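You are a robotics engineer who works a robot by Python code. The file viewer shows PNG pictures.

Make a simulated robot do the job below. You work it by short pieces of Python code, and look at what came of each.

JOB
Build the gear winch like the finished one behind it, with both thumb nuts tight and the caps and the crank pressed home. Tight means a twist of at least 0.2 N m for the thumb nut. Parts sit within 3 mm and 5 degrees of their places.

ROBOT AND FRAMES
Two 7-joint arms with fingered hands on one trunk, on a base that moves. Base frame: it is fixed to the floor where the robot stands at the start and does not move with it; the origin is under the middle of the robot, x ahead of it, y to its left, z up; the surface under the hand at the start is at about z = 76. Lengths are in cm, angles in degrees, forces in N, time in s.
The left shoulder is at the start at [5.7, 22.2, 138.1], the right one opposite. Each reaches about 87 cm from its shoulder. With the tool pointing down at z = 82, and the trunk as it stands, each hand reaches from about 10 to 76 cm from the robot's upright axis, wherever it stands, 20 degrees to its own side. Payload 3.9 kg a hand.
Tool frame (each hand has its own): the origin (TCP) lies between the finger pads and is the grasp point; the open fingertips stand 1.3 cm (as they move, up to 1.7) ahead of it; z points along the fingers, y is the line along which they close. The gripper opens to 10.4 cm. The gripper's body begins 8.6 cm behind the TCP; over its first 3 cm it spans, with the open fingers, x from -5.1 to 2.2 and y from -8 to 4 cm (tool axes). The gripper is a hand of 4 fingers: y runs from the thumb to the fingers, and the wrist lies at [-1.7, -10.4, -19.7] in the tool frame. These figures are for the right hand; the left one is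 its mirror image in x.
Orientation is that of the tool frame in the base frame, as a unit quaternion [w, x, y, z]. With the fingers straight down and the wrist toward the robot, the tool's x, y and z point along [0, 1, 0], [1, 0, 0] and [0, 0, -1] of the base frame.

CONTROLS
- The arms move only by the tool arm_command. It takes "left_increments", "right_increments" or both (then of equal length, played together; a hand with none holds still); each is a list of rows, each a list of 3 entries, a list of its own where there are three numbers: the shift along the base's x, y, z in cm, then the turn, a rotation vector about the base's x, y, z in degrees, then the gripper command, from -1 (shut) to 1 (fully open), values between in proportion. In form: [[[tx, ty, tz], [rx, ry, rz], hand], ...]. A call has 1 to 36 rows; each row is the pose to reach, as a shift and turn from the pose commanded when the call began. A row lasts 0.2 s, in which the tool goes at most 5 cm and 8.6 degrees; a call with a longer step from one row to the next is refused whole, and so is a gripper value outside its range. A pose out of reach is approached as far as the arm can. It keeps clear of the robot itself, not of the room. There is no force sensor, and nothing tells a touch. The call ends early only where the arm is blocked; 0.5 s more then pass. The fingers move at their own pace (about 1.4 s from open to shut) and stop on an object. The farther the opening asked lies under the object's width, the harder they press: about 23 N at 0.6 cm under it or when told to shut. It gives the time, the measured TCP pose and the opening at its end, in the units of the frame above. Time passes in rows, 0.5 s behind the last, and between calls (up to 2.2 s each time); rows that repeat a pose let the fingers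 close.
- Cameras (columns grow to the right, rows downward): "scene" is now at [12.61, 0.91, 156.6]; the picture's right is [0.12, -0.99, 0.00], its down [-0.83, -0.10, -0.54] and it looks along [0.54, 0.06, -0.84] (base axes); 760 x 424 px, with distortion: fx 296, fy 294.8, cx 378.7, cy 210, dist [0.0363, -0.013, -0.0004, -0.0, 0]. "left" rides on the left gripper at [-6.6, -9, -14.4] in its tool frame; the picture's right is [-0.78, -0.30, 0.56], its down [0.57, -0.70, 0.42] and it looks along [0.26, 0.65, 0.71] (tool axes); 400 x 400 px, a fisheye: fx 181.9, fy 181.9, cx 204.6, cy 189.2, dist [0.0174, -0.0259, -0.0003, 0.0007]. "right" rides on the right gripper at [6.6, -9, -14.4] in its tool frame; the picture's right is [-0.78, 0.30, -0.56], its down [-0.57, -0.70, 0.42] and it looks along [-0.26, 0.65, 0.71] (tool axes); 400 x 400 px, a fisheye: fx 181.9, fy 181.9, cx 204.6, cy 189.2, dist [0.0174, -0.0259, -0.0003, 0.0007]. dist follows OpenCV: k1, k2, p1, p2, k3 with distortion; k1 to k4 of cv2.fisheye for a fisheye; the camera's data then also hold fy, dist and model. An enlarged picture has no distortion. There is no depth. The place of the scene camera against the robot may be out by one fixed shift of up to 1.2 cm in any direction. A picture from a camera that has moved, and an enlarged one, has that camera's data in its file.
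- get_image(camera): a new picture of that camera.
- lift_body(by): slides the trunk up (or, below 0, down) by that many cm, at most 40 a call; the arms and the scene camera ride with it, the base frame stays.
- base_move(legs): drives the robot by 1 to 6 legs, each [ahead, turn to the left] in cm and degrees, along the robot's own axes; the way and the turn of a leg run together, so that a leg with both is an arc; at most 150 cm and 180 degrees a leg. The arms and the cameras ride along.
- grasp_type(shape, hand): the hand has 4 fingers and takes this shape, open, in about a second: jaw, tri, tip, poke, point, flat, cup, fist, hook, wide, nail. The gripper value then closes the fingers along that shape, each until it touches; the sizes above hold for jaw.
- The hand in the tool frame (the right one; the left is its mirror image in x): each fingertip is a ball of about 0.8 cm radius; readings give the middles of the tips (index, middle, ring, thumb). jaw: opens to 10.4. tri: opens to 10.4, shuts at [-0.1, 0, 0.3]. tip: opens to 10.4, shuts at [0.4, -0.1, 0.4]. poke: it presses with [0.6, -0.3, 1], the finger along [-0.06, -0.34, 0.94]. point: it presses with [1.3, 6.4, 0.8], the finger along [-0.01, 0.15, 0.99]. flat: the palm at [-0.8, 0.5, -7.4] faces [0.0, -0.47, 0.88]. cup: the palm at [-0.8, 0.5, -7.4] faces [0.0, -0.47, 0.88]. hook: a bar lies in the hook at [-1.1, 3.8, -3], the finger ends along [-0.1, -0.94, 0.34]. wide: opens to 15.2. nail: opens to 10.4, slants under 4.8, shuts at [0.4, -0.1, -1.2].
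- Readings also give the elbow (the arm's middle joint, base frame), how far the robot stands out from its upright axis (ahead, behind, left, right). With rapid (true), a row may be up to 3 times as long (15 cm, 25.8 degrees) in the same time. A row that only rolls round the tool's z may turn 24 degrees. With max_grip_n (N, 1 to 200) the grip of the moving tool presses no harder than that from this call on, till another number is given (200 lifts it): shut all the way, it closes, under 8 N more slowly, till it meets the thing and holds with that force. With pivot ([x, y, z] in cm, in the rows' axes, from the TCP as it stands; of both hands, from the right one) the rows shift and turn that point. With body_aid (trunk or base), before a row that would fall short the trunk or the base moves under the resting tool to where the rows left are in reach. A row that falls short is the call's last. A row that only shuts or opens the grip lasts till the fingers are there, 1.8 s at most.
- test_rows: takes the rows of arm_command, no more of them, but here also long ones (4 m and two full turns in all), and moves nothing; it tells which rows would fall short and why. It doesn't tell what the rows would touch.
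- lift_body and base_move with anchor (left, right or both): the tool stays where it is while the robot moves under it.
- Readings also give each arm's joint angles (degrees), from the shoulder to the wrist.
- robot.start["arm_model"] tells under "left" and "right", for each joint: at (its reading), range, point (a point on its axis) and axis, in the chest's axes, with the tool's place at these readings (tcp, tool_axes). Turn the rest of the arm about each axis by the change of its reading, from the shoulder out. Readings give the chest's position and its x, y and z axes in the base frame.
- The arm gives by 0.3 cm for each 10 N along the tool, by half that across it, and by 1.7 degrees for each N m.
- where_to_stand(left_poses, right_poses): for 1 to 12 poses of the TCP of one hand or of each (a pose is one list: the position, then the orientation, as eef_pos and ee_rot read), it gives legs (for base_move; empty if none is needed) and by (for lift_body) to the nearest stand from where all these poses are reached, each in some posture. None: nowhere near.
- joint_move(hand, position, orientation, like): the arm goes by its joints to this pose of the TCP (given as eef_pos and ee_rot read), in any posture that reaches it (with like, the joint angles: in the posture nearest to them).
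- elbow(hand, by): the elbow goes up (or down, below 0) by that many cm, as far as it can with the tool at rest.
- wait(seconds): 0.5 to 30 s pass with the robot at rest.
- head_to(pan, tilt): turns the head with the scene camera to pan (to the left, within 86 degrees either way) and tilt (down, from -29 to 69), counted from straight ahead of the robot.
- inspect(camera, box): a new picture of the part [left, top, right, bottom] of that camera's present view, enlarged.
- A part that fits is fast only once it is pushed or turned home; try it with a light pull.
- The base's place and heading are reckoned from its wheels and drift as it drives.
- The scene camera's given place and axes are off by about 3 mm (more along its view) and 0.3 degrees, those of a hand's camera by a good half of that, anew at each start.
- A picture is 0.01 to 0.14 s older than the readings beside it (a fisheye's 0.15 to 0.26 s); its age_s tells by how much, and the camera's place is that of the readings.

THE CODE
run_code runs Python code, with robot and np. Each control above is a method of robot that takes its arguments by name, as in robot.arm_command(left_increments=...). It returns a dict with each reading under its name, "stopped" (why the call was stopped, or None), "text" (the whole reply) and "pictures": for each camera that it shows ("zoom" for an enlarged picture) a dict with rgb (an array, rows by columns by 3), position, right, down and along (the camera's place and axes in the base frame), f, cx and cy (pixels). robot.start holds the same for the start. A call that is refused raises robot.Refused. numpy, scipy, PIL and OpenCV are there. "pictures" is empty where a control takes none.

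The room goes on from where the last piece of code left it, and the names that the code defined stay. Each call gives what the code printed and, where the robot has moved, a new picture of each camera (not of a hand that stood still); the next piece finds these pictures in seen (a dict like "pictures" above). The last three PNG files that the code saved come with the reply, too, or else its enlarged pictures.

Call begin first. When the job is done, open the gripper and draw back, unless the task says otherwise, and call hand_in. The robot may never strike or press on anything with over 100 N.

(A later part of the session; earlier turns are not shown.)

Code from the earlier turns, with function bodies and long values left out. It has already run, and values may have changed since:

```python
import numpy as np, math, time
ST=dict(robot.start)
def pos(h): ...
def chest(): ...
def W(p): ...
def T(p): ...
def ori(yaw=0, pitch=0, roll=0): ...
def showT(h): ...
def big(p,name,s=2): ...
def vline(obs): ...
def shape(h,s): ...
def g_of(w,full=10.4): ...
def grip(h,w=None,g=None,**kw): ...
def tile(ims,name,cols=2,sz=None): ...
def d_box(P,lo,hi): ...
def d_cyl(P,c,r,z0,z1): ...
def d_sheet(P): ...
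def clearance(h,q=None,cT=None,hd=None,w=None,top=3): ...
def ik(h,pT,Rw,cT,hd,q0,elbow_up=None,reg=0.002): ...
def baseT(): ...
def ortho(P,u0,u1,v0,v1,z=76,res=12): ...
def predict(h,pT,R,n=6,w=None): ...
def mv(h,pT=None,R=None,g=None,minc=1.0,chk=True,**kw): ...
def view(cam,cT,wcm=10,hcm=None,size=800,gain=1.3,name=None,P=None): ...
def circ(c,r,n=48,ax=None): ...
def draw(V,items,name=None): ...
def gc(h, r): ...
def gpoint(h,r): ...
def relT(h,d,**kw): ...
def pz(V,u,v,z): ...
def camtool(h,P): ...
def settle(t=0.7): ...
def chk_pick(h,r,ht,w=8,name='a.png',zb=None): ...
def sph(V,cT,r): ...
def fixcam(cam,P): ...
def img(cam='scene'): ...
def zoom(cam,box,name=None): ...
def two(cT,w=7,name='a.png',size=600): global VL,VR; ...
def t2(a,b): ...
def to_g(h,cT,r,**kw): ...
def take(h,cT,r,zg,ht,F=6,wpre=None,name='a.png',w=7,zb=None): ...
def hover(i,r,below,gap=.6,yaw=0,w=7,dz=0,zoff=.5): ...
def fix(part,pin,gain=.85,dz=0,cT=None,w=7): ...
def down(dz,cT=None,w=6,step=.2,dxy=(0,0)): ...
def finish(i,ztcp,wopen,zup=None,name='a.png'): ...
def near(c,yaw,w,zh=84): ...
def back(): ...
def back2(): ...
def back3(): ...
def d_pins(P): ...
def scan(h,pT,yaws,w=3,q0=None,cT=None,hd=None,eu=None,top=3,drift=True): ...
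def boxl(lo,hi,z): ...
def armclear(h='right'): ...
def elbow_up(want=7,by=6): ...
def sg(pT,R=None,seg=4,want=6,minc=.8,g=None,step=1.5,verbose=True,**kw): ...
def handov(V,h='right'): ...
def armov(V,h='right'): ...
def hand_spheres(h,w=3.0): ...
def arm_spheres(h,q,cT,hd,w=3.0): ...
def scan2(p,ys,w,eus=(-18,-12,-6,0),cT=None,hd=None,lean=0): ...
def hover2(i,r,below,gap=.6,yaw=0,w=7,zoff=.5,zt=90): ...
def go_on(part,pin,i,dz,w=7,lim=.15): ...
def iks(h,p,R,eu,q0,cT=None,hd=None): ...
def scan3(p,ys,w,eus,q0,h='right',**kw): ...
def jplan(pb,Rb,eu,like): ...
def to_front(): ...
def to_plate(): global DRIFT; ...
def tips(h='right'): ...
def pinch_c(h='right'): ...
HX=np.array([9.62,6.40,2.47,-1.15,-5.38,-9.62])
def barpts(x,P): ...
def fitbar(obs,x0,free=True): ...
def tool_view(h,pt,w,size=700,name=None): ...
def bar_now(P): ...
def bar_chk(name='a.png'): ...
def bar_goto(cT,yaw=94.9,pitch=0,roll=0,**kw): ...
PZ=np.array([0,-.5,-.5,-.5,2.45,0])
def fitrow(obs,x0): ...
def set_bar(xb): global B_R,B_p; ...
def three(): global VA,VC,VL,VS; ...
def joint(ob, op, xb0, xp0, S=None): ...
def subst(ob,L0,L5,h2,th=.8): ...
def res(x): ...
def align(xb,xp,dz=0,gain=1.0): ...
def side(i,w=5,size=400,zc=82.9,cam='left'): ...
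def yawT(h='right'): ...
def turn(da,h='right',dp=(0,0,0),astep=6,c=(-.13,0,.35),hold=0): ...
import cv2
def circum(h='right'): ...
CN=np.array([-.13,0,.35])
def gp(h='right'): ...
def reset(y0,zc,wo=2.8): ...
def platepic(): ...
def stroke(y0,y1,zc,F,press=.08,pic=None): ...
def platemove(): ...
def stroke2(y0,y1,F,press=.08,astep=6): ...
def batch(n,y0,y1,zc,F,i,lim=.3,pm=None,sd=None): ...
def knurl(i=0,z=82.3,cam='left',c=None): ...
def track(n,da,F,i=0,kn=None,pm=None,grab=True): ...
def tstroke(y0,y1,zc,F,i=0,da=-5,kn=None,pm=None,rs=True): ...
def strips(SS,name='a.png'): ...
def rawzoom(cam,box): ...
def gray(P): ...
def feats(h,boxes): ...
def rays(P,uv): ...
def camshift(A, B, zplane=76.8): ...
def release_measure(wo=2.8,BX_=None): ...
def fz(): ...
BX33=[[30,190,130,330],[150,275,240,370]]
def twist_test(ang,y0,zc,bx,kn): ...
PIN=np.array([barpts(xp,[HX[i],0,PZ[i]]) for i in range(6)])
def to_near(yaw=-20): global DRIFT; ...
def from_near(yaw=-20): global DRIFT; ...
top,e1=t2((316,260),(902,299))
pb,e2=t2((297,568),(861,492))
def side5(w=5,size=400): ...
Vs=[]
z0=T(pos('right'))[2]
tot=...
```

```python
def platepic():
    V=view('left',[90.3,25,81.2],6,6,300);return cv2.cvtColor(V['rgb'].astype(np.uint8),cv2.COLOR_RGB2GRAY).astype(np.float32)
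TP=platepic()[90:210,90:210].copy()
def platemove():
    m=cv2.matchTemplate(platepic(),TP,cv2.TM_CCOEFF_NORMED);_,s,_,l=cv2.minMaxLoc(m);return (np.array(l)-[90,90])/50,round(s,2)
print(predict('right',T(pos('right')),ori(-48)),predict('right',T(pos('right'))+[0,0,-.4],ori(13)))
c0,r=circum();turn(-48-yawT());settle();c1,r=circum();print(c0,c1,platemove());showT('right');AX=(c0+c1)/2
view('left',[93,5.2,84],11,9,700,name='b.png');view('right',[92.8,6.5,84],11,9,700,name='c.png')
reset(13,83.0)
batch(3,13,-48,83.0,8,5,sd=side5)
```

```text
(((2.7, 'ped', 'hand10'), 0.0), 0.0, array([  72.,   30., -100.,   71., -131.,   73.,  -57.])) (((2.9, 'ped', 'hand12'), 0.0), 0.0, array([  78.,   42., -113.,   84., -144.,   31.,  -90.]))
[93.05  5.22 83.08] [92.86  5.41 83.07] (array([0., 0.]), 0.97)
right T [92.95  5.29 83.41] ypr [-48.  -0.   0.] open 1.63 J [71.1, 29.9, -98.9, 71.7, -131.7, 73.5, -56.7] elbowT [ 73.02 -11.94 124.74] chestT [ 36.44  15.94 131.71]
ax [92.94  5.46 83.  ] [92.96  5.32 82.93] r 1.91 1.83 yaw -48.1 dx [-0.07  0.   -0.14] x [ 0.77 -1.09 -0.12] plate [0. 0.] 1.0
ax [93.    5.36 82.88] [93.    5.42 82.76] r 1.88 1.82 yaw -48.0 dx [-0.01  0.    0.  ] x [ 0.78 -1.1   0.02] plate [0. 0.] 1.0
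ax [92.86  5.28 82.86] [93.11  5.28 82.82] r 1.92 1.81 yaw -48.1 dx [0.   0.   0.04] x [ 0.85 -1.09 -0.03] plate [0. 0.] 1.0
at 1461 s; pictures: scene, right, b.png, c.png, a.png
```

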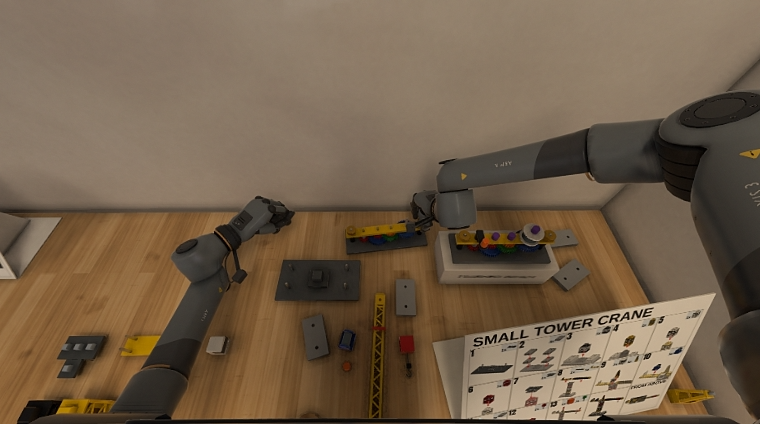

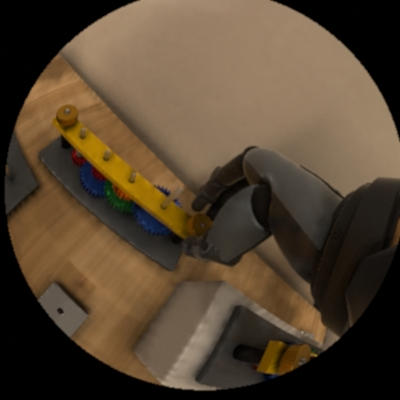

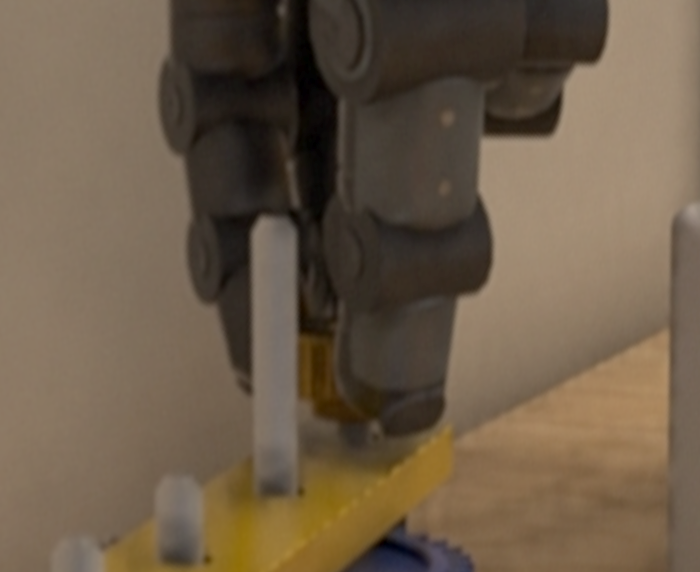

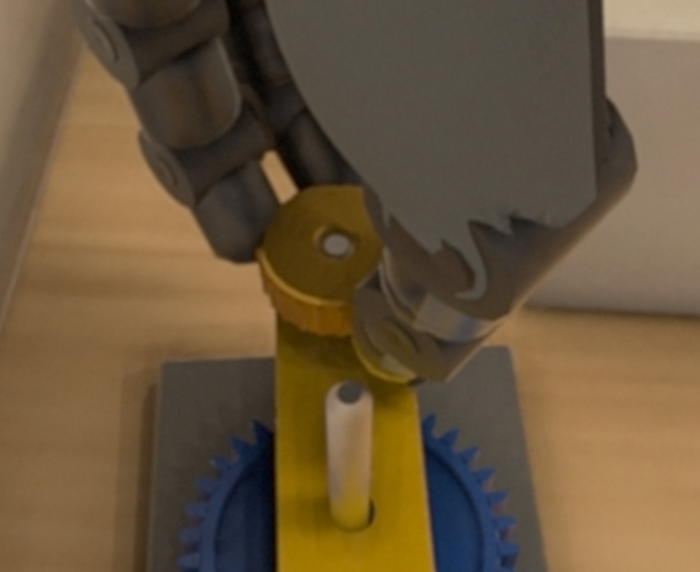

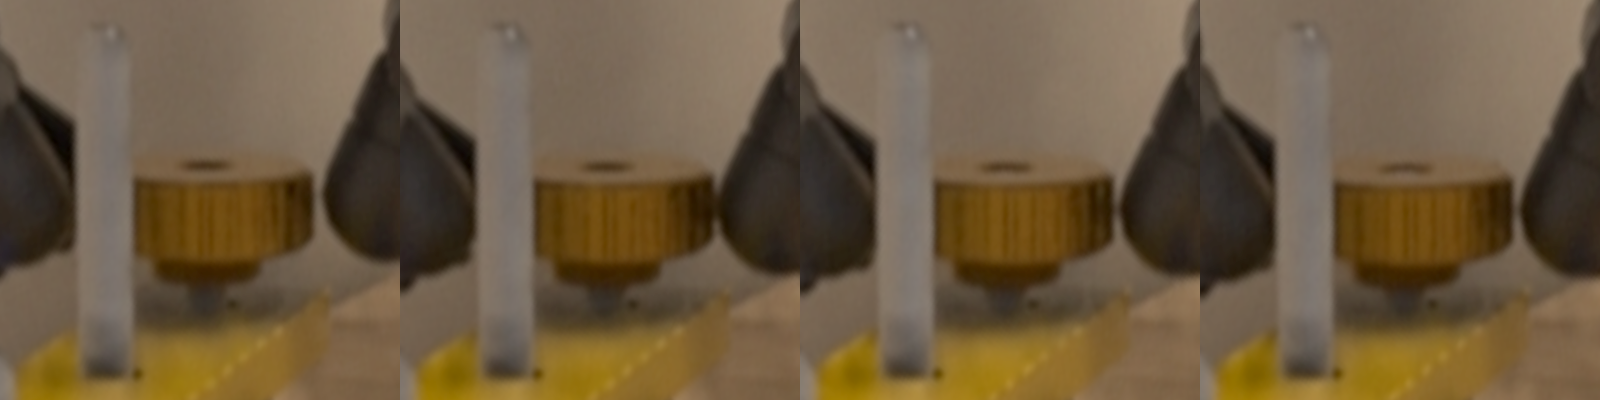

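```python
import io,contextlib
with contextlib.redirect_stdout(io.StringIO()) as f:
    batch(9,13,-48,82.92,8,5,sd=side5)
print(f.getvalue()[-260:]);assert np.abs(platemove()[0]).max()<.3
with contextlib.redirect_stdout(io.StringIO()) as f:
    batch(7,13,-48,82.75,8,5,sd=side5)
print(f.getvalue()[-520:])
```

```text
] 0.99
ax [92.97  5.15 82.71] [92.95  5.24 82.75] r 1.85 1.86 yaw -48.0 dx [-0.01  0.    0.  ] x [ 0.77 -1.04 -0.08] plate [0. 0.] 1.0
ax [92.92  5.39 82.67] [93.04  5.3  82.8 ] r 1.88 1.87 yaw -48.1 dx [0.1  0.05 0.  ] x [ 0.87 -1.05 -0.02] plate [0. 0.] 1.0

0. 0.] 1.0
ax [92.99  5.03 82.8 ] [92.88  5.26 82.62] r 1.91 1.86 yaw -47.8 dx [ 0.   -0.01  0.  ] x [ 0.82 -1.14 -0.01] plate [0. 0.] 1.0
ax [92.96  5.13 82.74] [93.    5.34 82.66] r 1.88 1.84 yaw -48.2 dx [ 0.01  0.07 -0.05] x [ 0.82 -1.09 -0.03] plate [0. 0.] 1.0
ax [92.98  5.18 82.63] [92.96  5.19 82.66] r 1.84 1.81 yaw -48.0 dx [-0.03 -0.09  0.  ] x [ 0.81 -1.12 -0.02] plate [0. 0.] 1.0
ax [92.9   5.3  82.87] [93.07  5.43 82.88] r 1.94 1.86 yaw -47.8 dx [0.08 0.06 0.02] x [ 0.8  -1.05 -0.02] plate [0. 0.] 1.0
at 1613 s; pictures: scene, a.png
```

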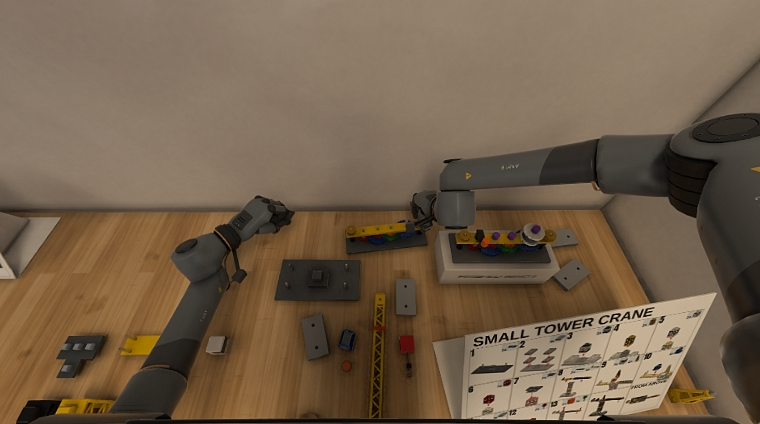

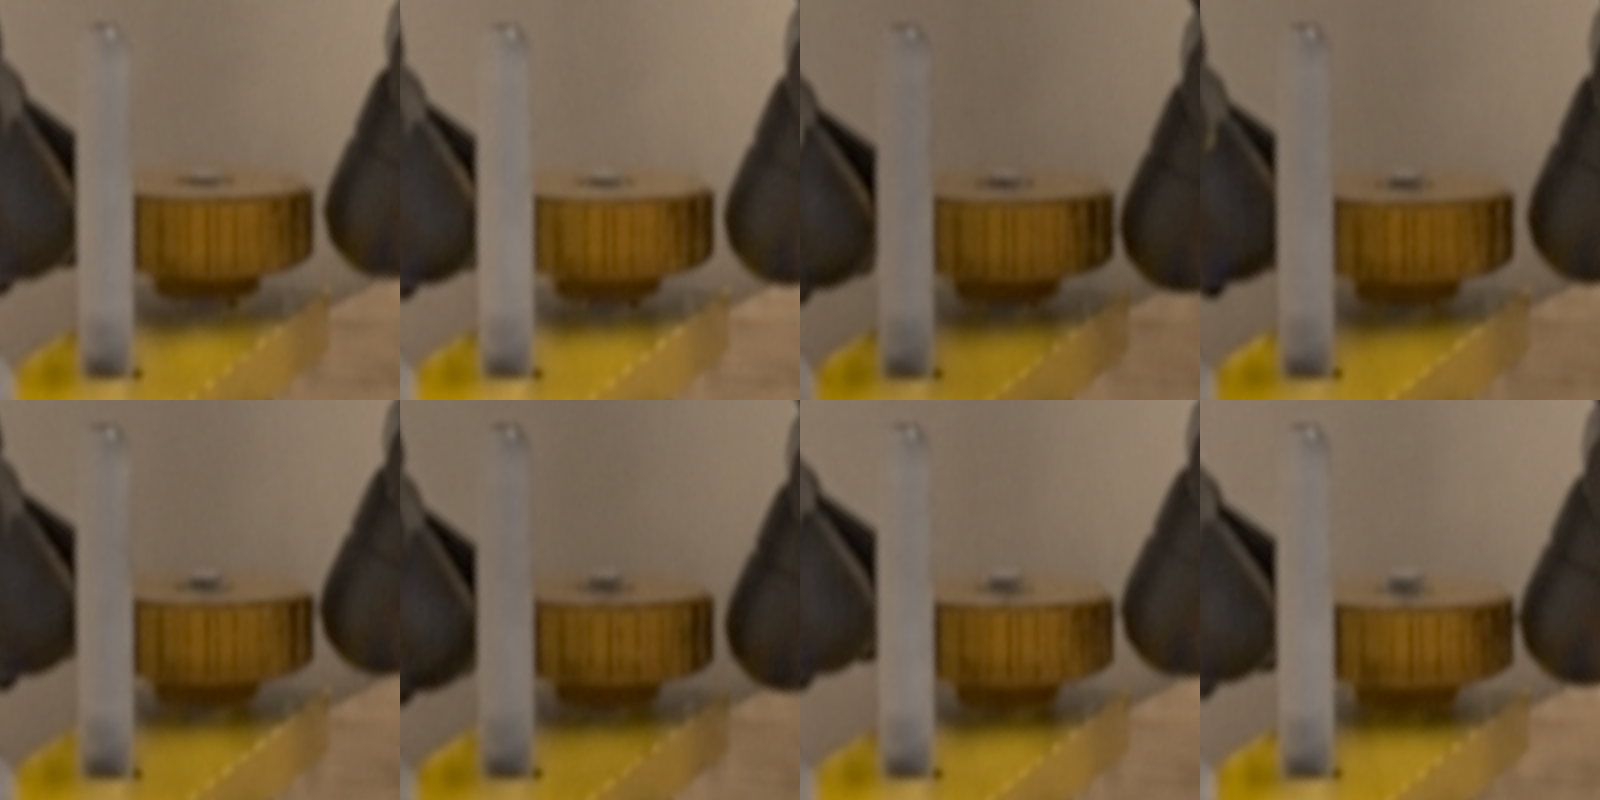

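```python
with contextlib.redirect_stdout(io.StringIO()) as f:
    batch(2,13,-48,82.7,8,5,sd=side5)
print(f.getvalue()[-260:])
kn5=lambda:knurl(5,c=[93.02,5.2,82.3])
with contextlib.redirect_stdout(io.StringIO()) as f:
    SS=[tstroke(13,-37,82.68,8,kn=kn5) for k in range(3)]
print(f.getvalue()[-200:]);strips(SS)
```

```text
ax [93.06  5.35 82.66] [93.09  5.17 82.73] r 1.88 1.86 yaw -48.0 dx [ 0.   -0.02  0.03] x [ 0.85 -1.1   0.02] plate [0. 0.] 1.0
ax [92.88  5.31 82.56] [93.15  5.36 82.56] r 1.87 1.82 yaw -48.0 dx [ 0.03  0.   -0.02] x [ 0.86 -1.04  0.02] plate [0. 0.] 0.99

.08, -0.02, 0.0, 0.99)
(-29.7, 0.78, -1.09, -0.08, 0.0, 0.0, 0.99)
(-40.1, 0.78, -1.13, 0.22, 0.0, -0.02, 0.98)
(-49.8, 0.78, -1.11, -0.02, 0.0, 0.0, 0.96)
(-49.8, 0.78, -1.11, -0.02, 0.0, 0.0, 0.96)
at 1685 s; pictures: scene, right, a.png
```

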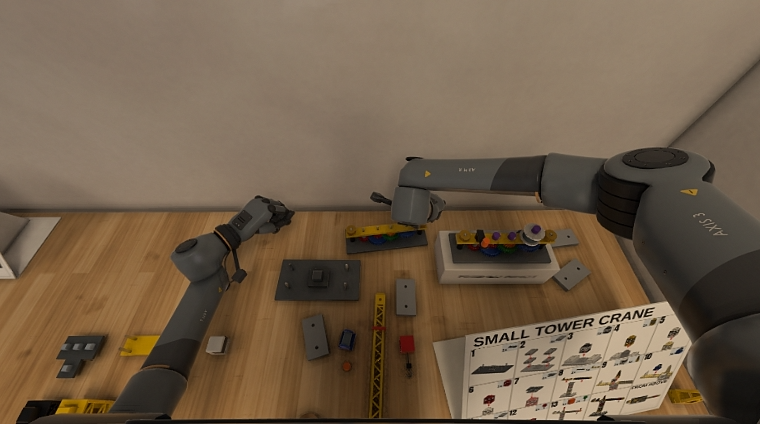

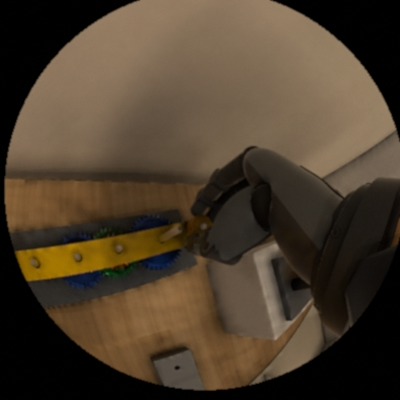

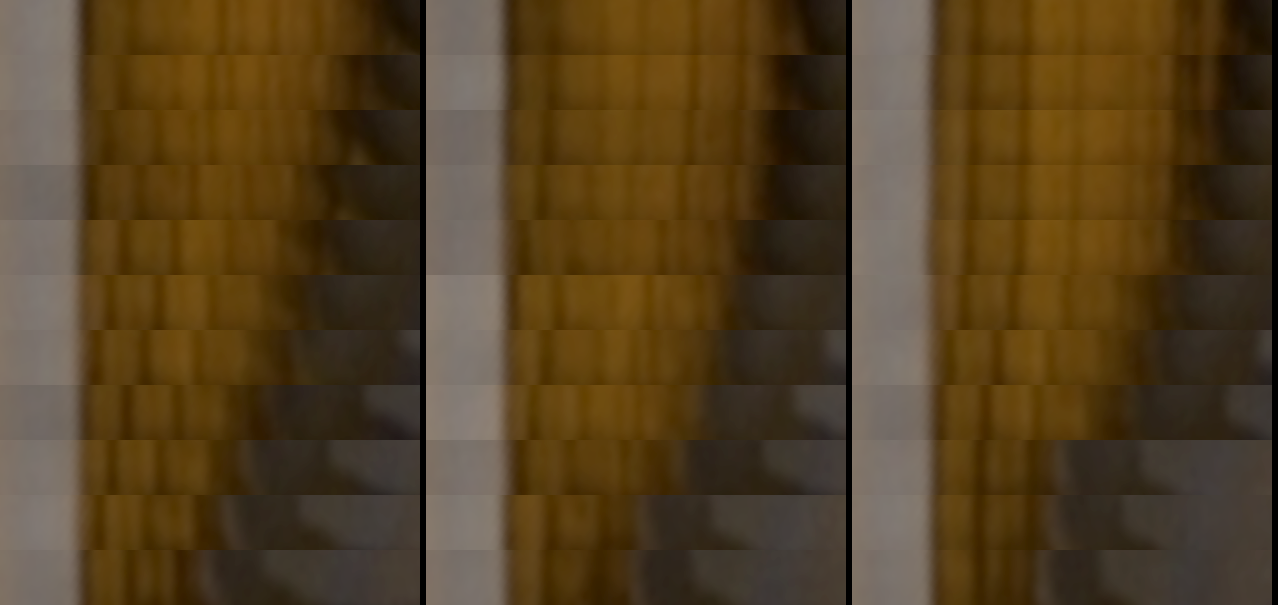

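```python
BX5=[[35,140,165,280],[110,270,230,360]]
SS=[]
for a in (24,24,24,24):
    SS.append(twist_test(a,13,82.64,BX5,kn5));sh=platemove();print('   plate',sh)
    if np.abs(sh[0]).max()>.3 or ST['right_opening']<1:break
strips(SS)
```

```text
springback [-0.05 -0.1  -0.22] [-0.1   0.01  0.09] 60 1.32 reading -0.24 => torque 0.13
  ang 24 open 1.32 thumbx 0.04 circ [92.92  5.01 82.58]
   plate (array([0., 0.]), 0.99)
springback [-0.05  0.14 -0.31] [ 0.03 -0.02  0.08] 70 1.31 reading -0.32 => torque 0.18
  ang 24 open 1.63 thumbx -0.09 circ [92.83  5.2  82.56]
   plate (array([0., 0.]), 0.99)
springback [-0.38 -0.52 -0.64] [-0.1  -0.31  0.05] 52 1.36 reading -0.65 => torque 0.38
  ang 24 open 1.45 thumbx -0.14 circ [93.01  5.3  82.68]
   plate (array([0., 0.]), 0.99)
springback [-0.59  0.15 -0.49] [-0.05 -0.15  0.14] 60 1.01 reading -0.32 => torque 0.29
  ang 24 open 1.42 thumbx 0.02 circ [93.01  5.34 82.62]
   plate (array([ 0.  , -0.02]), 0.99)
at 1728 s; pictures: scene, right, a.png
```

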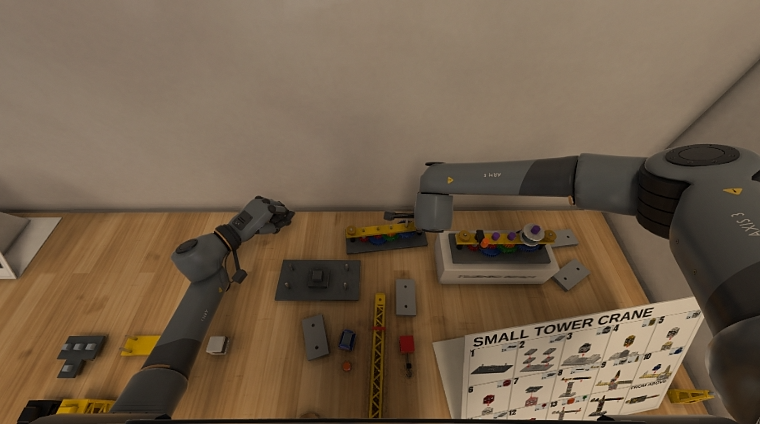

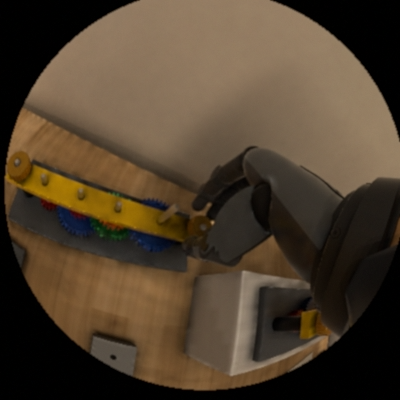

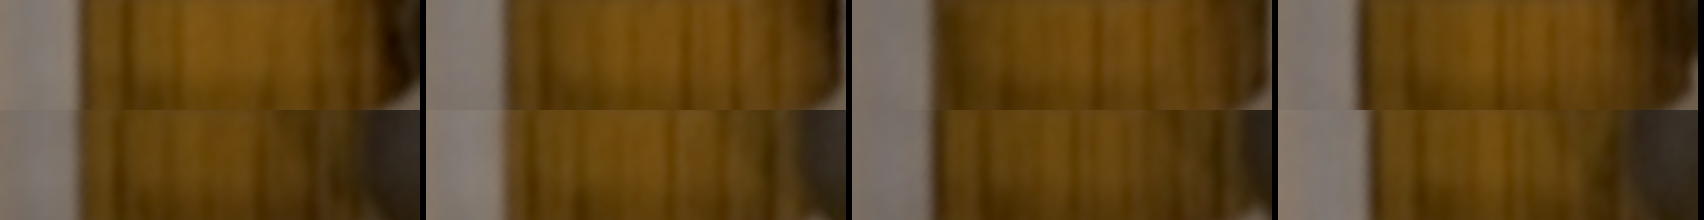

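```python
SS=[]
for k in range(3):
    with contextlib.redirect_stdout(io.StringIO()) as f:
        SS.append(tstroke(13,-11,82.64,200,da=-4,kn=kn5))
    o=ST['right_opening'];release_measure(BX_=BX5);sh=platemove();print('   open',o,'plate',sh)
    if np.abs(sh[0]).max()>.3 or o<1:break
strips([np.clip(s.astype(float)*1.8,0,255).astype(np.uint8) for s in SS])
```

```text
springback [-0.28 -0.13 -0.23] [-0.07 -0.29  0.03] 70 0.82 reading -0.41 => torque 0.14
   open 1.44 plate (array([0.14, 0.04]), 0.99)
springback [ 0.    0.59 -0.56] [ 0.13  0.06 -0.14] 57 1.57 reading -0.65 => torque 0.33
   open 1.47 plate (array([0.14, 0.04]), 0.99)
springback [-0.16  0.14 -0.42] [ 0.17 -0.13  0.02] 60 1.1 reading -0.32 => torque 0.25
   open 1.58 plate (array([0.14, 0.04]), 0.99)
at 1771 s; pictures: scene, a.png
```

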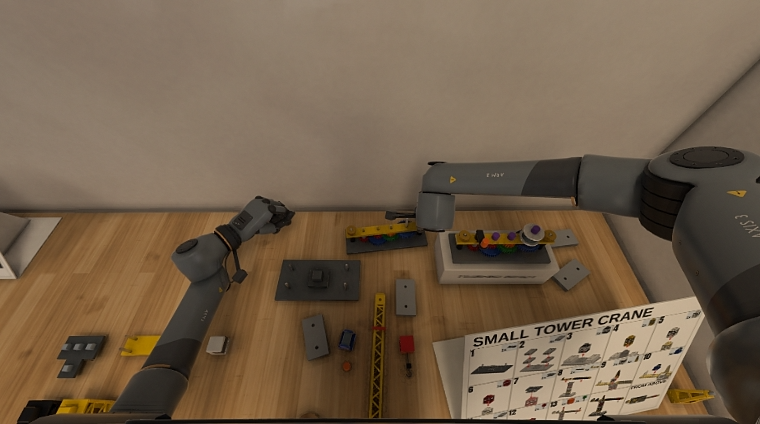

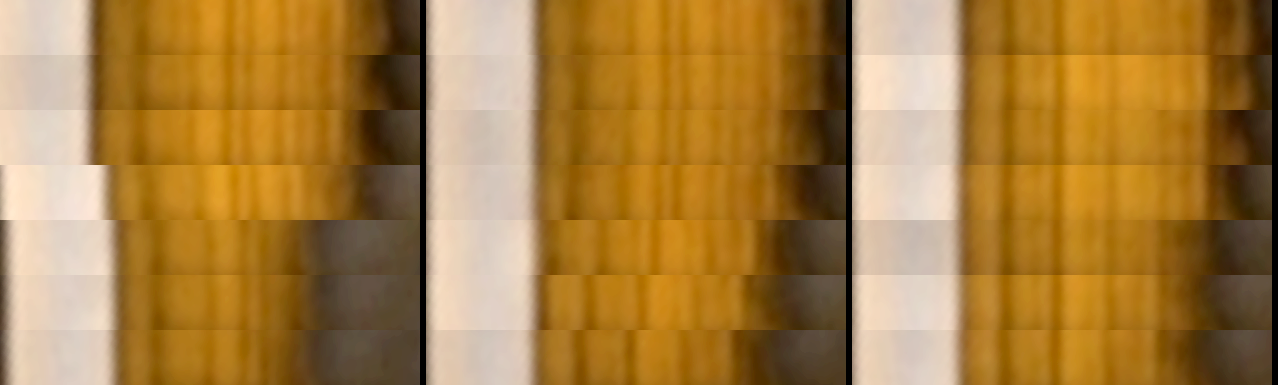

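```python
AX[:2]+=[-.12,-.05]
SS=[];base=platemove()[0]
for y0 in (6,13,0,10):
    with contextlib.redirect_stdout(io.StringIO()) as f:
        SS.append(tstroke(y0,y0-24,82.64,200,da=-4,kn=kn5))
    o=ST['right_opening'];c=circum()[0];release_measure(BX_=BX5);sh=platemove();print('   open',o,c,'plate',sh)
    if np.abs(sh[0]-base).max()>.3 or o<1:break
strips([np.clip(s.astype(float)*1.8,0,255).astype(np.uint8) for s in SS])
```

```text
springback [ 0.17  0.54 -0.13] [-0.18 -0.33 -0.16] 60 0.97 reading -0.25 => torque 0.08
   open 1.09 [92.9   5.37 82.68] plate (array([ 0.14, -0.12]), 0.98)
springback [-0.36 -0.64  0.18] [-0.54  0.21  0.1 ] 55 2.62 reading -0.08 => torque -0.11
   open 0.0 [95.3   4.2  82.69] plate (array([ 0.44, -0.42]), 0.94)
at 1798 s; pictures: scene, left, a.png
```

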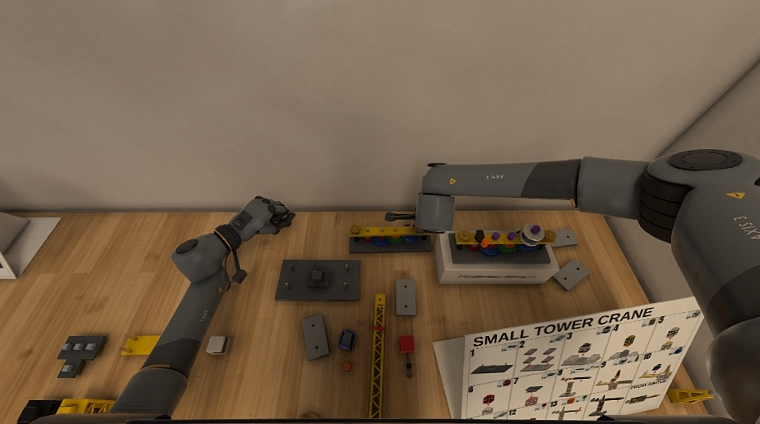

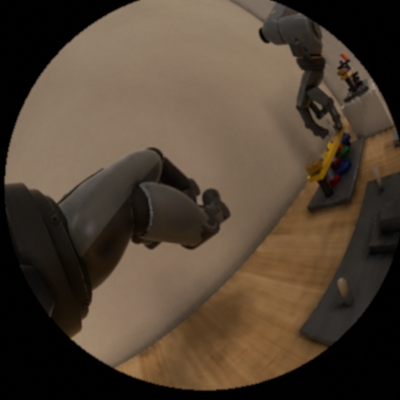

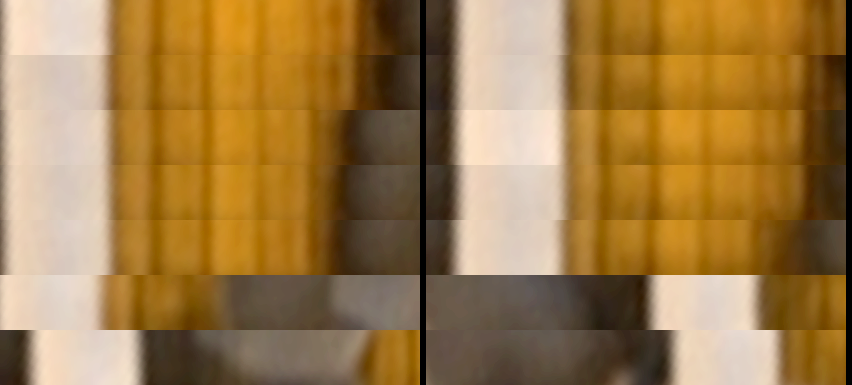

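```python
showT('right');print(ST['right_fingertips'])
relT('right',[0,0,8.5],step=1);settle()
sg([90.5,18,93],ori(10),seg=6,step=2,verbose=False);settle()
VA=view('right',[91.3,13,82],27,17,1300,name='a.png')
VL=view('left',[91.3,14,82.5],15,9,1300,name='b.png')
VS=view('scene',[90.4,11,80],34,17,1300,name='c.png')
```

```text
right T [92.96  5.4  82.68] ypr [-10.69  -0.08  -0.24] open 2.98 J [63.5, 42.2, -92.1, 84.6, -148.0, 55.3, -84.9] elbowT [ 70.53 -18.42 124.08] chestT [ 36.52  15.93 131.79]
[[0.91, 2.16, 0.4], [-1.14, 2.2, 0.42], [-3.06, -0.72, -5.44], [-0.05, -2.58, 0.38]]
at 1805 s; pictures: scene, right, left, a.png, b.png, c.png
```

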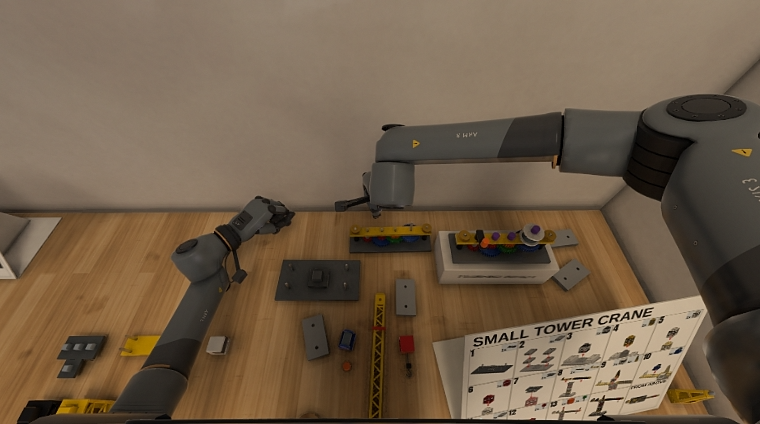

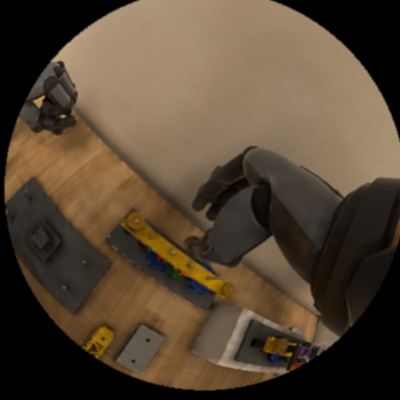

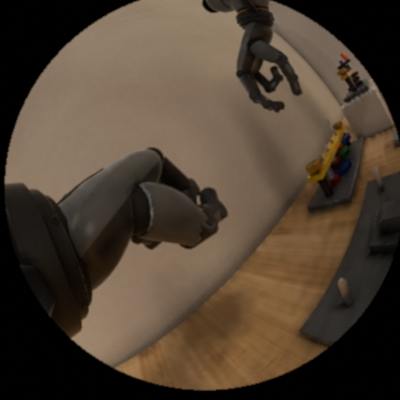

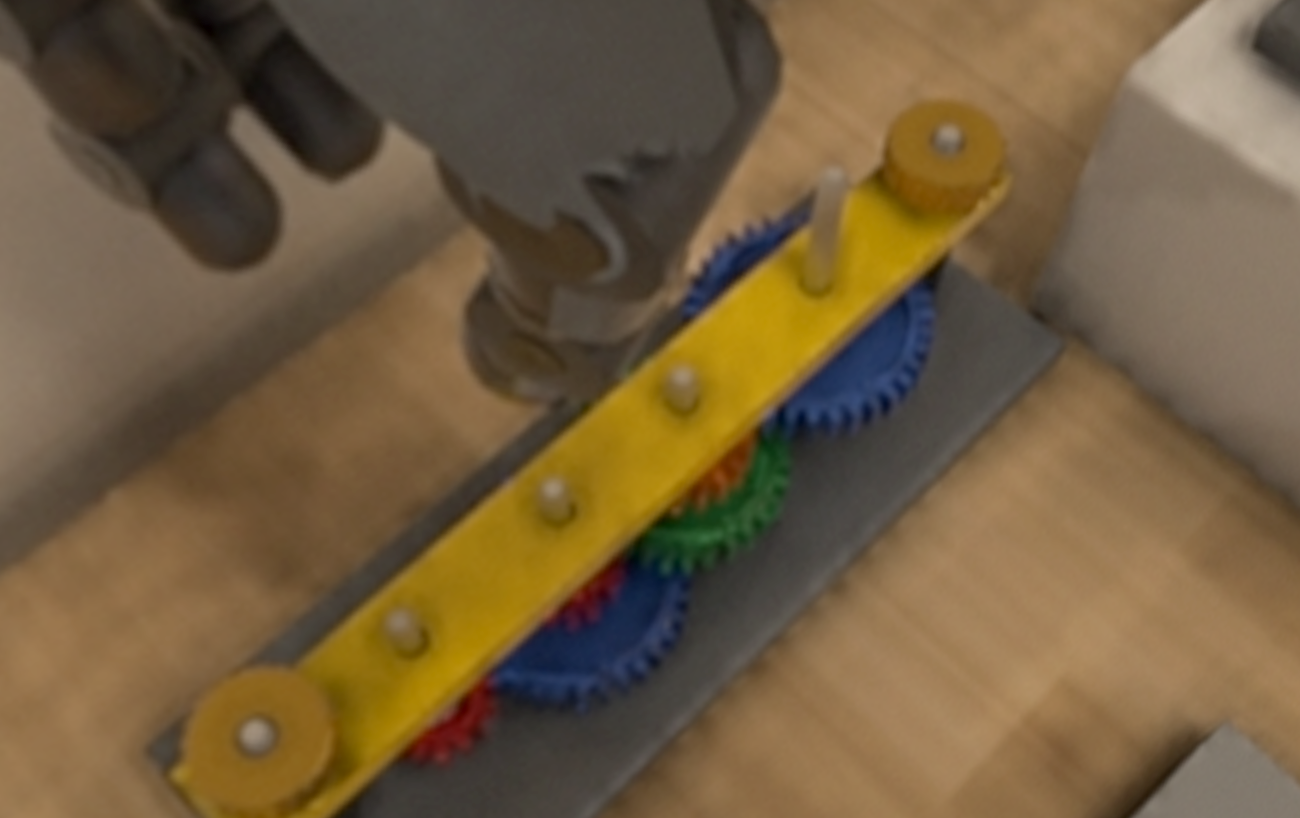

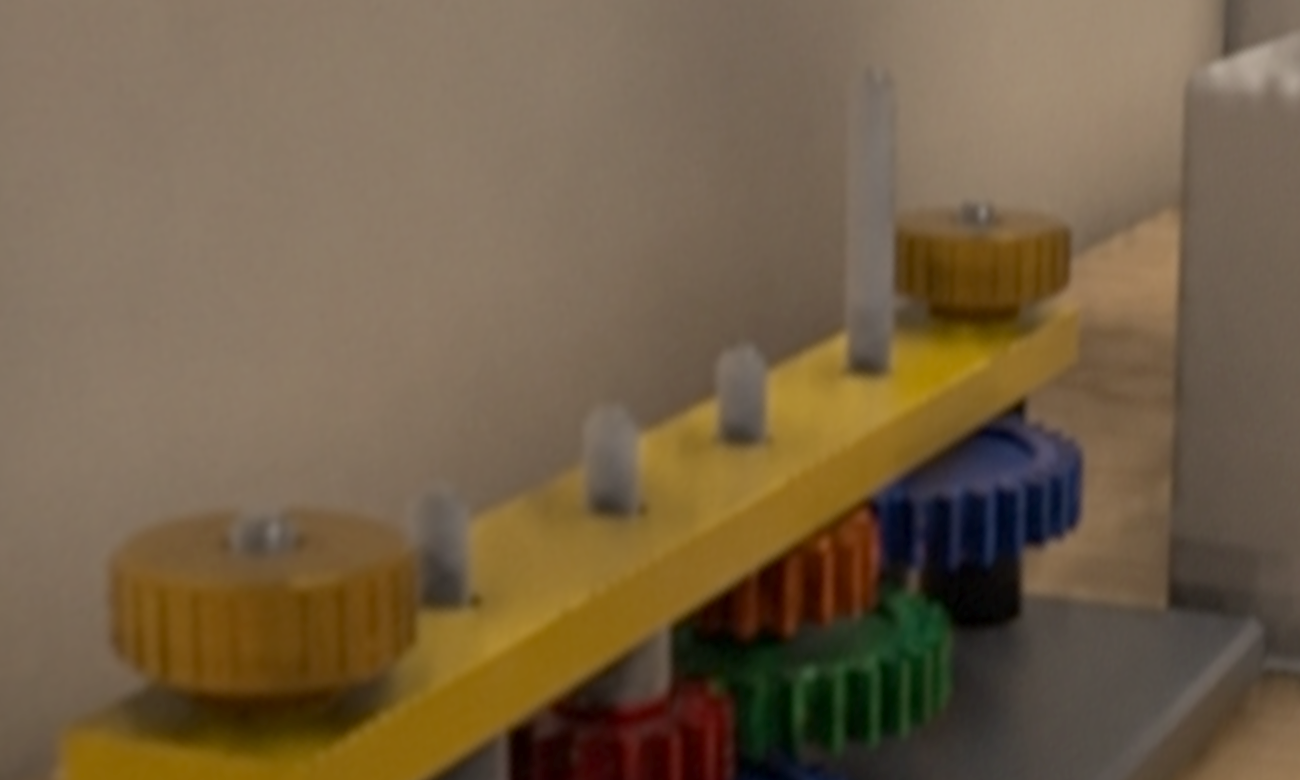

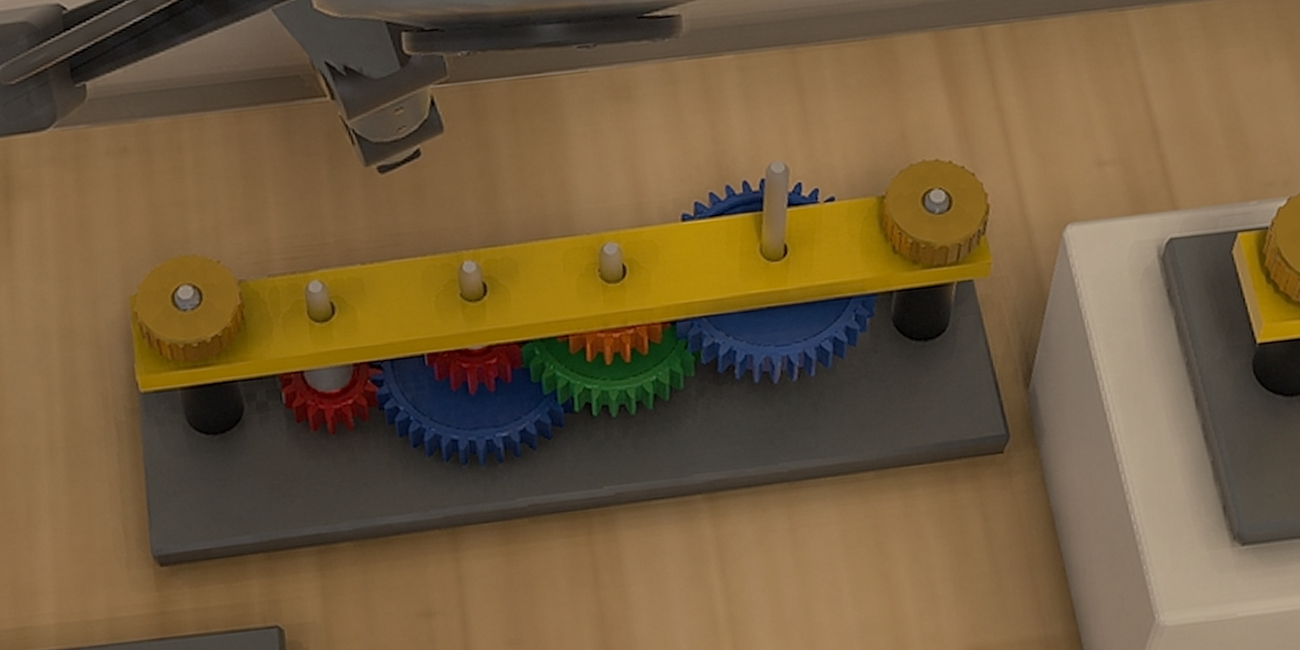

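```python
obp=[(VA,[HX[0],0,0],(254,733)),(VA,[HX[1],0,-.5],(398,620)),(VA,[HX[2],0,-.5],(552,487)),(VA,[HX[3],0,-.5],(681,375)),(VA,[HX[4],0,2.45],(835,175)),(VA,[HX[5],0,0],(948,132)),
(VL,[HX[0],0,0],(264,516)),(VL,[HX[1],0,-.5],(440,490)),(VL,[HX[2],0,-.5],(612,409)),(VL,[HX[3],0,-.5],(743,347)),(VL,[HX[4],0,2.45],(874,72)),(VL,[HX[5],0,0],(980,205))]
xp=fitrow(obp,[91,13,83.1,93])
PIN=np.array([barpts(xp,[HX[i],0,PZ[i]]) for i in range(6)]);print(PIN)
AX=np.array([PIN[0][0],PIN[0][1],82.6]);grip('right',3.4)
R=ori(15);sg(np.array([AX[0],AX[1],87])-T(R.apply(CN)),R,seg=6,step=1.5,verbose=False);settle()
relT('right',np.array([AX[0],AX[1],83.9])-gp(),step=.7);settle();V=view('right',[AX[0],AX[1],82.85],7,7,500);g=gp()
draw(V,[(circ([g[0],g[1],82.9],1.3),(0,255,0))],'a.png')
```

```text
row [90.96 13.35 83.18 91.65] rms 4.63 [ 3.  3.  5.  4.  6.  4.  7.  4.  8. -2. 10.  4. -2. -1. -4. -1. -3.  0. -4.  2. -4. -6. -7.  1.]
[[90.69 22.97 83.18]
 [90.78 19.75 82.68]
 [90.89 15.82 82.68]
 [91.   12.2  82.68]
 [91.12  7.97 85.63]
 [91.24  3.74 83.18]]
at 1811 s; pictures: scene, right, a.png
```

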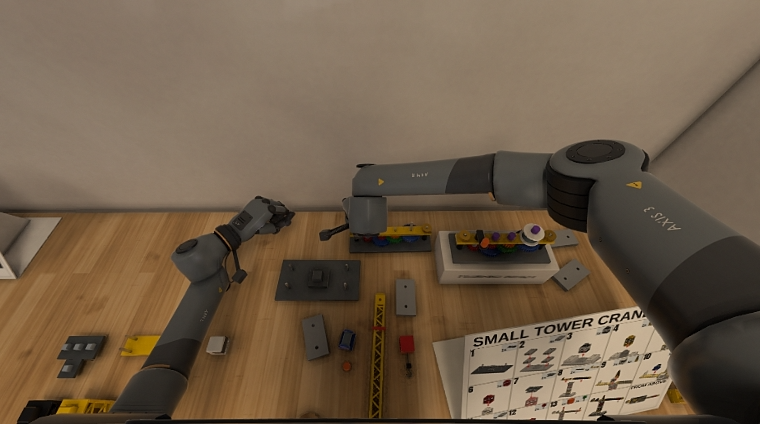

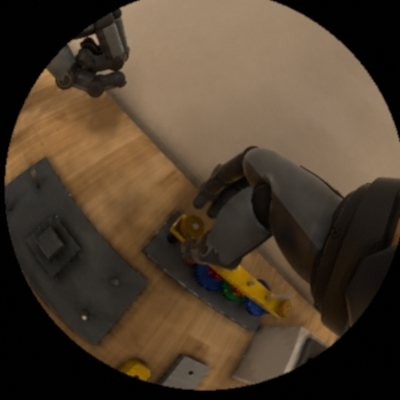

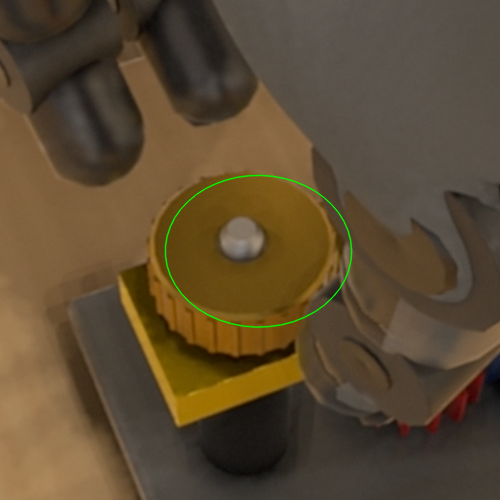

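```python
c=pz(V,242,241,82.9);AX[:2]=c[:2]+[-.1,-.05];print(AX)
relT('right',np.array([AX[0],AX[1],82.65])-gp(),step=.4);settle()
grip('right',g=-1,max_grip_n=16);settle();print(circum(),ST['right_opening'])
for k in range(2):
    relT('right',[.3,.95,0],step=.12);settle();print(circum(),ST['right_opening'],ST['right_fingertips'])
    if ST['right_opening']<1.1:break
grip('right',3.0);settle();relT('right',[0,0,8],step=1.2);settle()
sg([90.5,19,93],ori(10),seg=6,step=2,verbose=False);settle()
VA=view('right',[91.3,15,82],27,17,1100,name='a.png')
VL=view('left',[91.3,16,82.5],15,9,1100,name='b.png')
```

```text
[90.73 22.98 82.6 ]
(array([90.63, 22.94, 82.65]), np.float64(1.8287978105122908)) 1.79
(array([90.77, 23.23, 82.64]), np.float64(1.8038945447422774)) 1.68 [[0.79, 1.25, 0.29], [-1.08, 1.4, 0.4], [-3.0, -0.48, -6.47], [-0.14, -2.01, 0.33]]
(array([92.23, 24.99, 83.04]), np.float64(0.9209120400439794)) 0.01 [[0.68, 0.71, 0.35], [-1.14, 0.43, 0.29], [-3.0, -0.48, -6.47], [0.23, -0.24, -0.05]]
at 1828 s; pictures: scene, right, a.png, b.png
```

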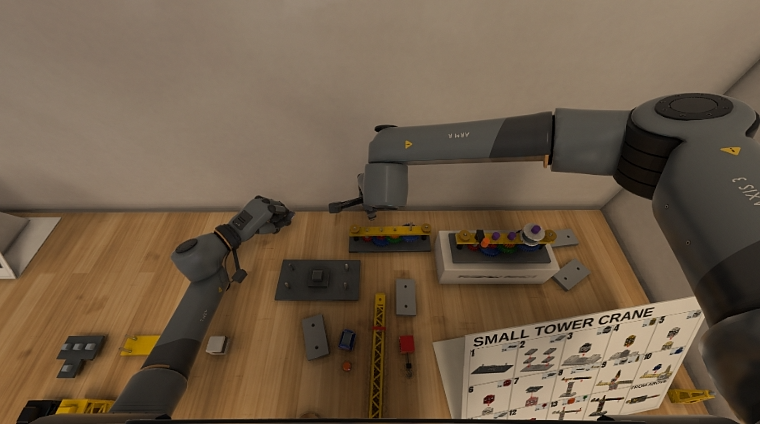

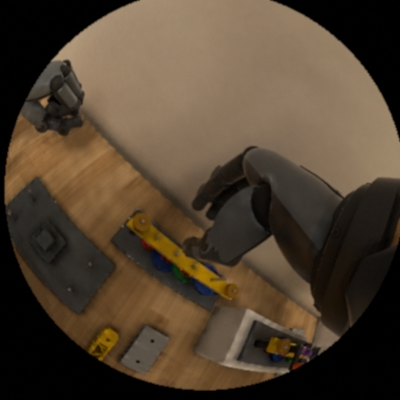

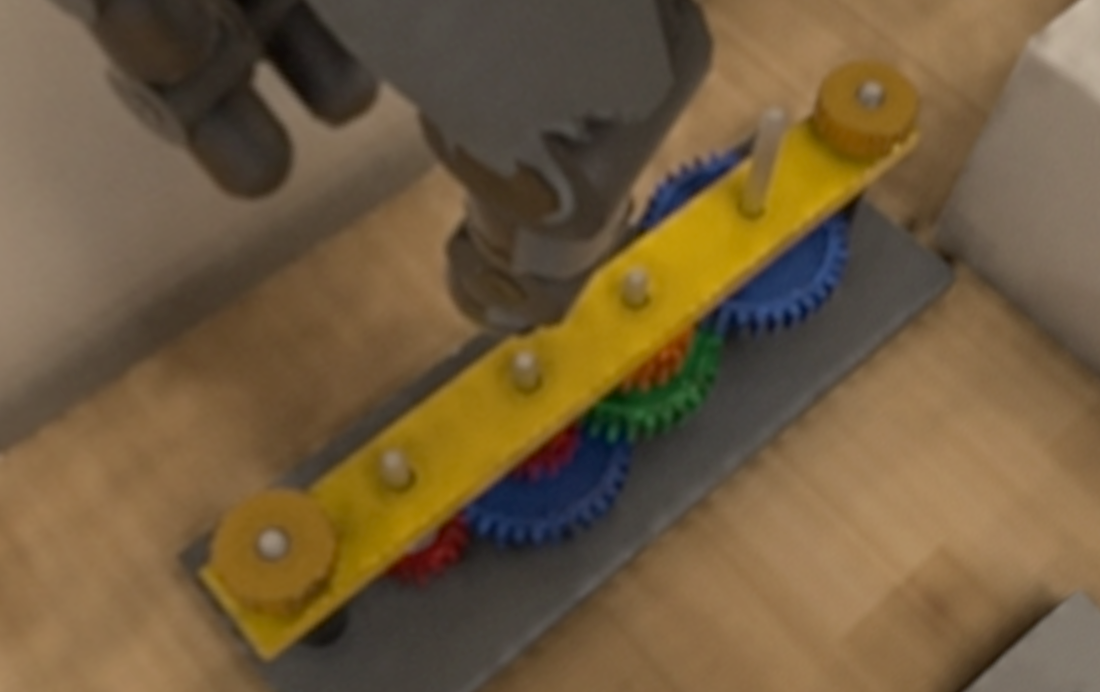

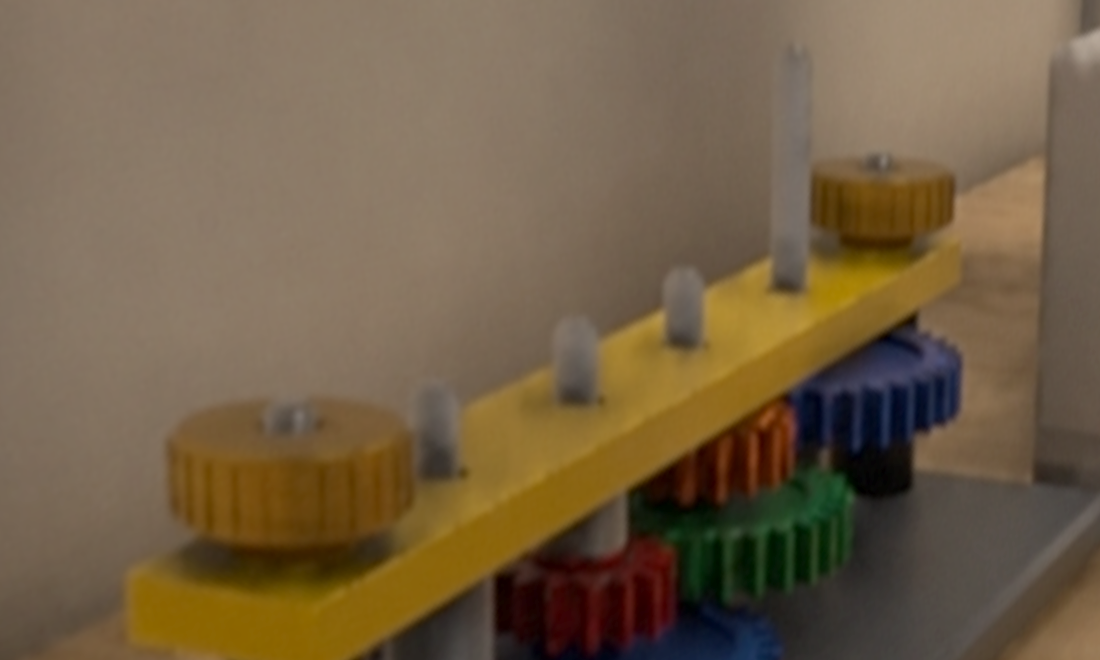

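```python
obp=[(VA,[HX[0],0,0],(270,541)),(VA,[HX[1],0,-.5],(391,459)),(VA,[HX[2],0,-.5],(524,360)),(VA,[HX[3],0,-.5],(637,277)),(VA,[HX[4],0,2.45],(774,114)),(VA,[HX[5],0,0],(872,88)),
(VL,[HX[0],0,0],(290,403)),(VL,[HX[1],0,-.5],(436,383)),(VL,[HX[2],0,-.5],(576,320)),(VL,[HX[3],0,-.5],(684,268)),(VL,[HX[4],0,2.45],(794,46)),(VL,[HX[5],0,0],(880,155))]
xp=fitrow(obp,[91,13,83.1,93])
PIN=np.array([barpts(xp,[HX[i],0,PZ[i]]) for i in range(6)]);print(PIN)
def onto_nut(i,yaw):
    global AX
    AX=np.array([PIN[i][0],PIN[i][1],82.6]);grip('right',3.2)
    R=ori(yaw);sg(np.array([AX[0],AX[1],90])-T(R.apply(CN)),R,seg=6,step=2,verbose=False);settle()
    print(predict('right',np.array([AX[0],AX[1],82.6])-T(R.apply(CN)),R))
    relT('right',np.array([AX[0],AX[1],84.2])-gp(),step=.9);settle()
    relT('right',np.array([AX[0],AX[1],82.65])-gp(),step=.4);settle()
    cs=[]
    for k in range(2):
        grip('right',g=-1,max_grip_n=7);settle(.6);c,r=circum();print(c,round(r,2));cs.append(c);AX[:2]=np.mean(cs,0)[:2]
        if k==0: reset(yaw,82.65)
    AX[:2]-=T(R.apply([.1,0,0]))[:2]
def verify(i,y0,ang,bx):
    c=[AX[0],AX[1],82.3]
    with contextlib.redirect_stdout(io.StringIO()) as f:
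        S=tstroke(y0,y0-ang,82.64,200,da=-4,kn=lambda:knurl(i,c=c))
    o=ST['right_opening'];tx=ST['right_fingertips'][3][0];release_measure(BX_=bx);print('   open',o,'thumbx',tx,platemove())
    return np.clip(S.astype(float)*1.6,0,255).astype(np.uint8)
onto_nut(0,25);TP=platepic()[90:210,90:210].copy();platemove=lambda:(np.zeros(2),1)
S0=verify(0,25,20,BX33);strips([S0])
relT('right',[0,0,8],step=1.5);settle()
```

```text
row [91.03 13.45 83.17 91.34] rms 3.53 [ 2.  2.  4.  3.  4.  3.  4.  2.  8. -0.  6.  5. -1. -1. -4. -1. -2. -1. -3.  2. -4. -4. -5.  1.]
[[90.8  23.07 83.17]
 [90.88 19.85 82.67]
 [90.97 15.92 82.67]
 [91.06 12.3  82.67]
 [91.15  8.07 85.62]
 [91.25  3.83 83.17]]
(((7.5, 'back', 'hand9'), 0.0), 0.0, array([  69.,   24.,  -94.,   72., -141.,   39., -112.]))
[90.77 22.99 82.63] 1.87
[90.72 23.04 82.59] 1.9
springback [-0.14  0.22 -0.04] [ 0.04 -0.13  0.  ] 67 1.04 reading 0.0 => torque 0.02
   open 1.12 thumbx 0.24 (array([0., 0.]), 1)
at 1856 s; pictures: scene, right, a.png
```

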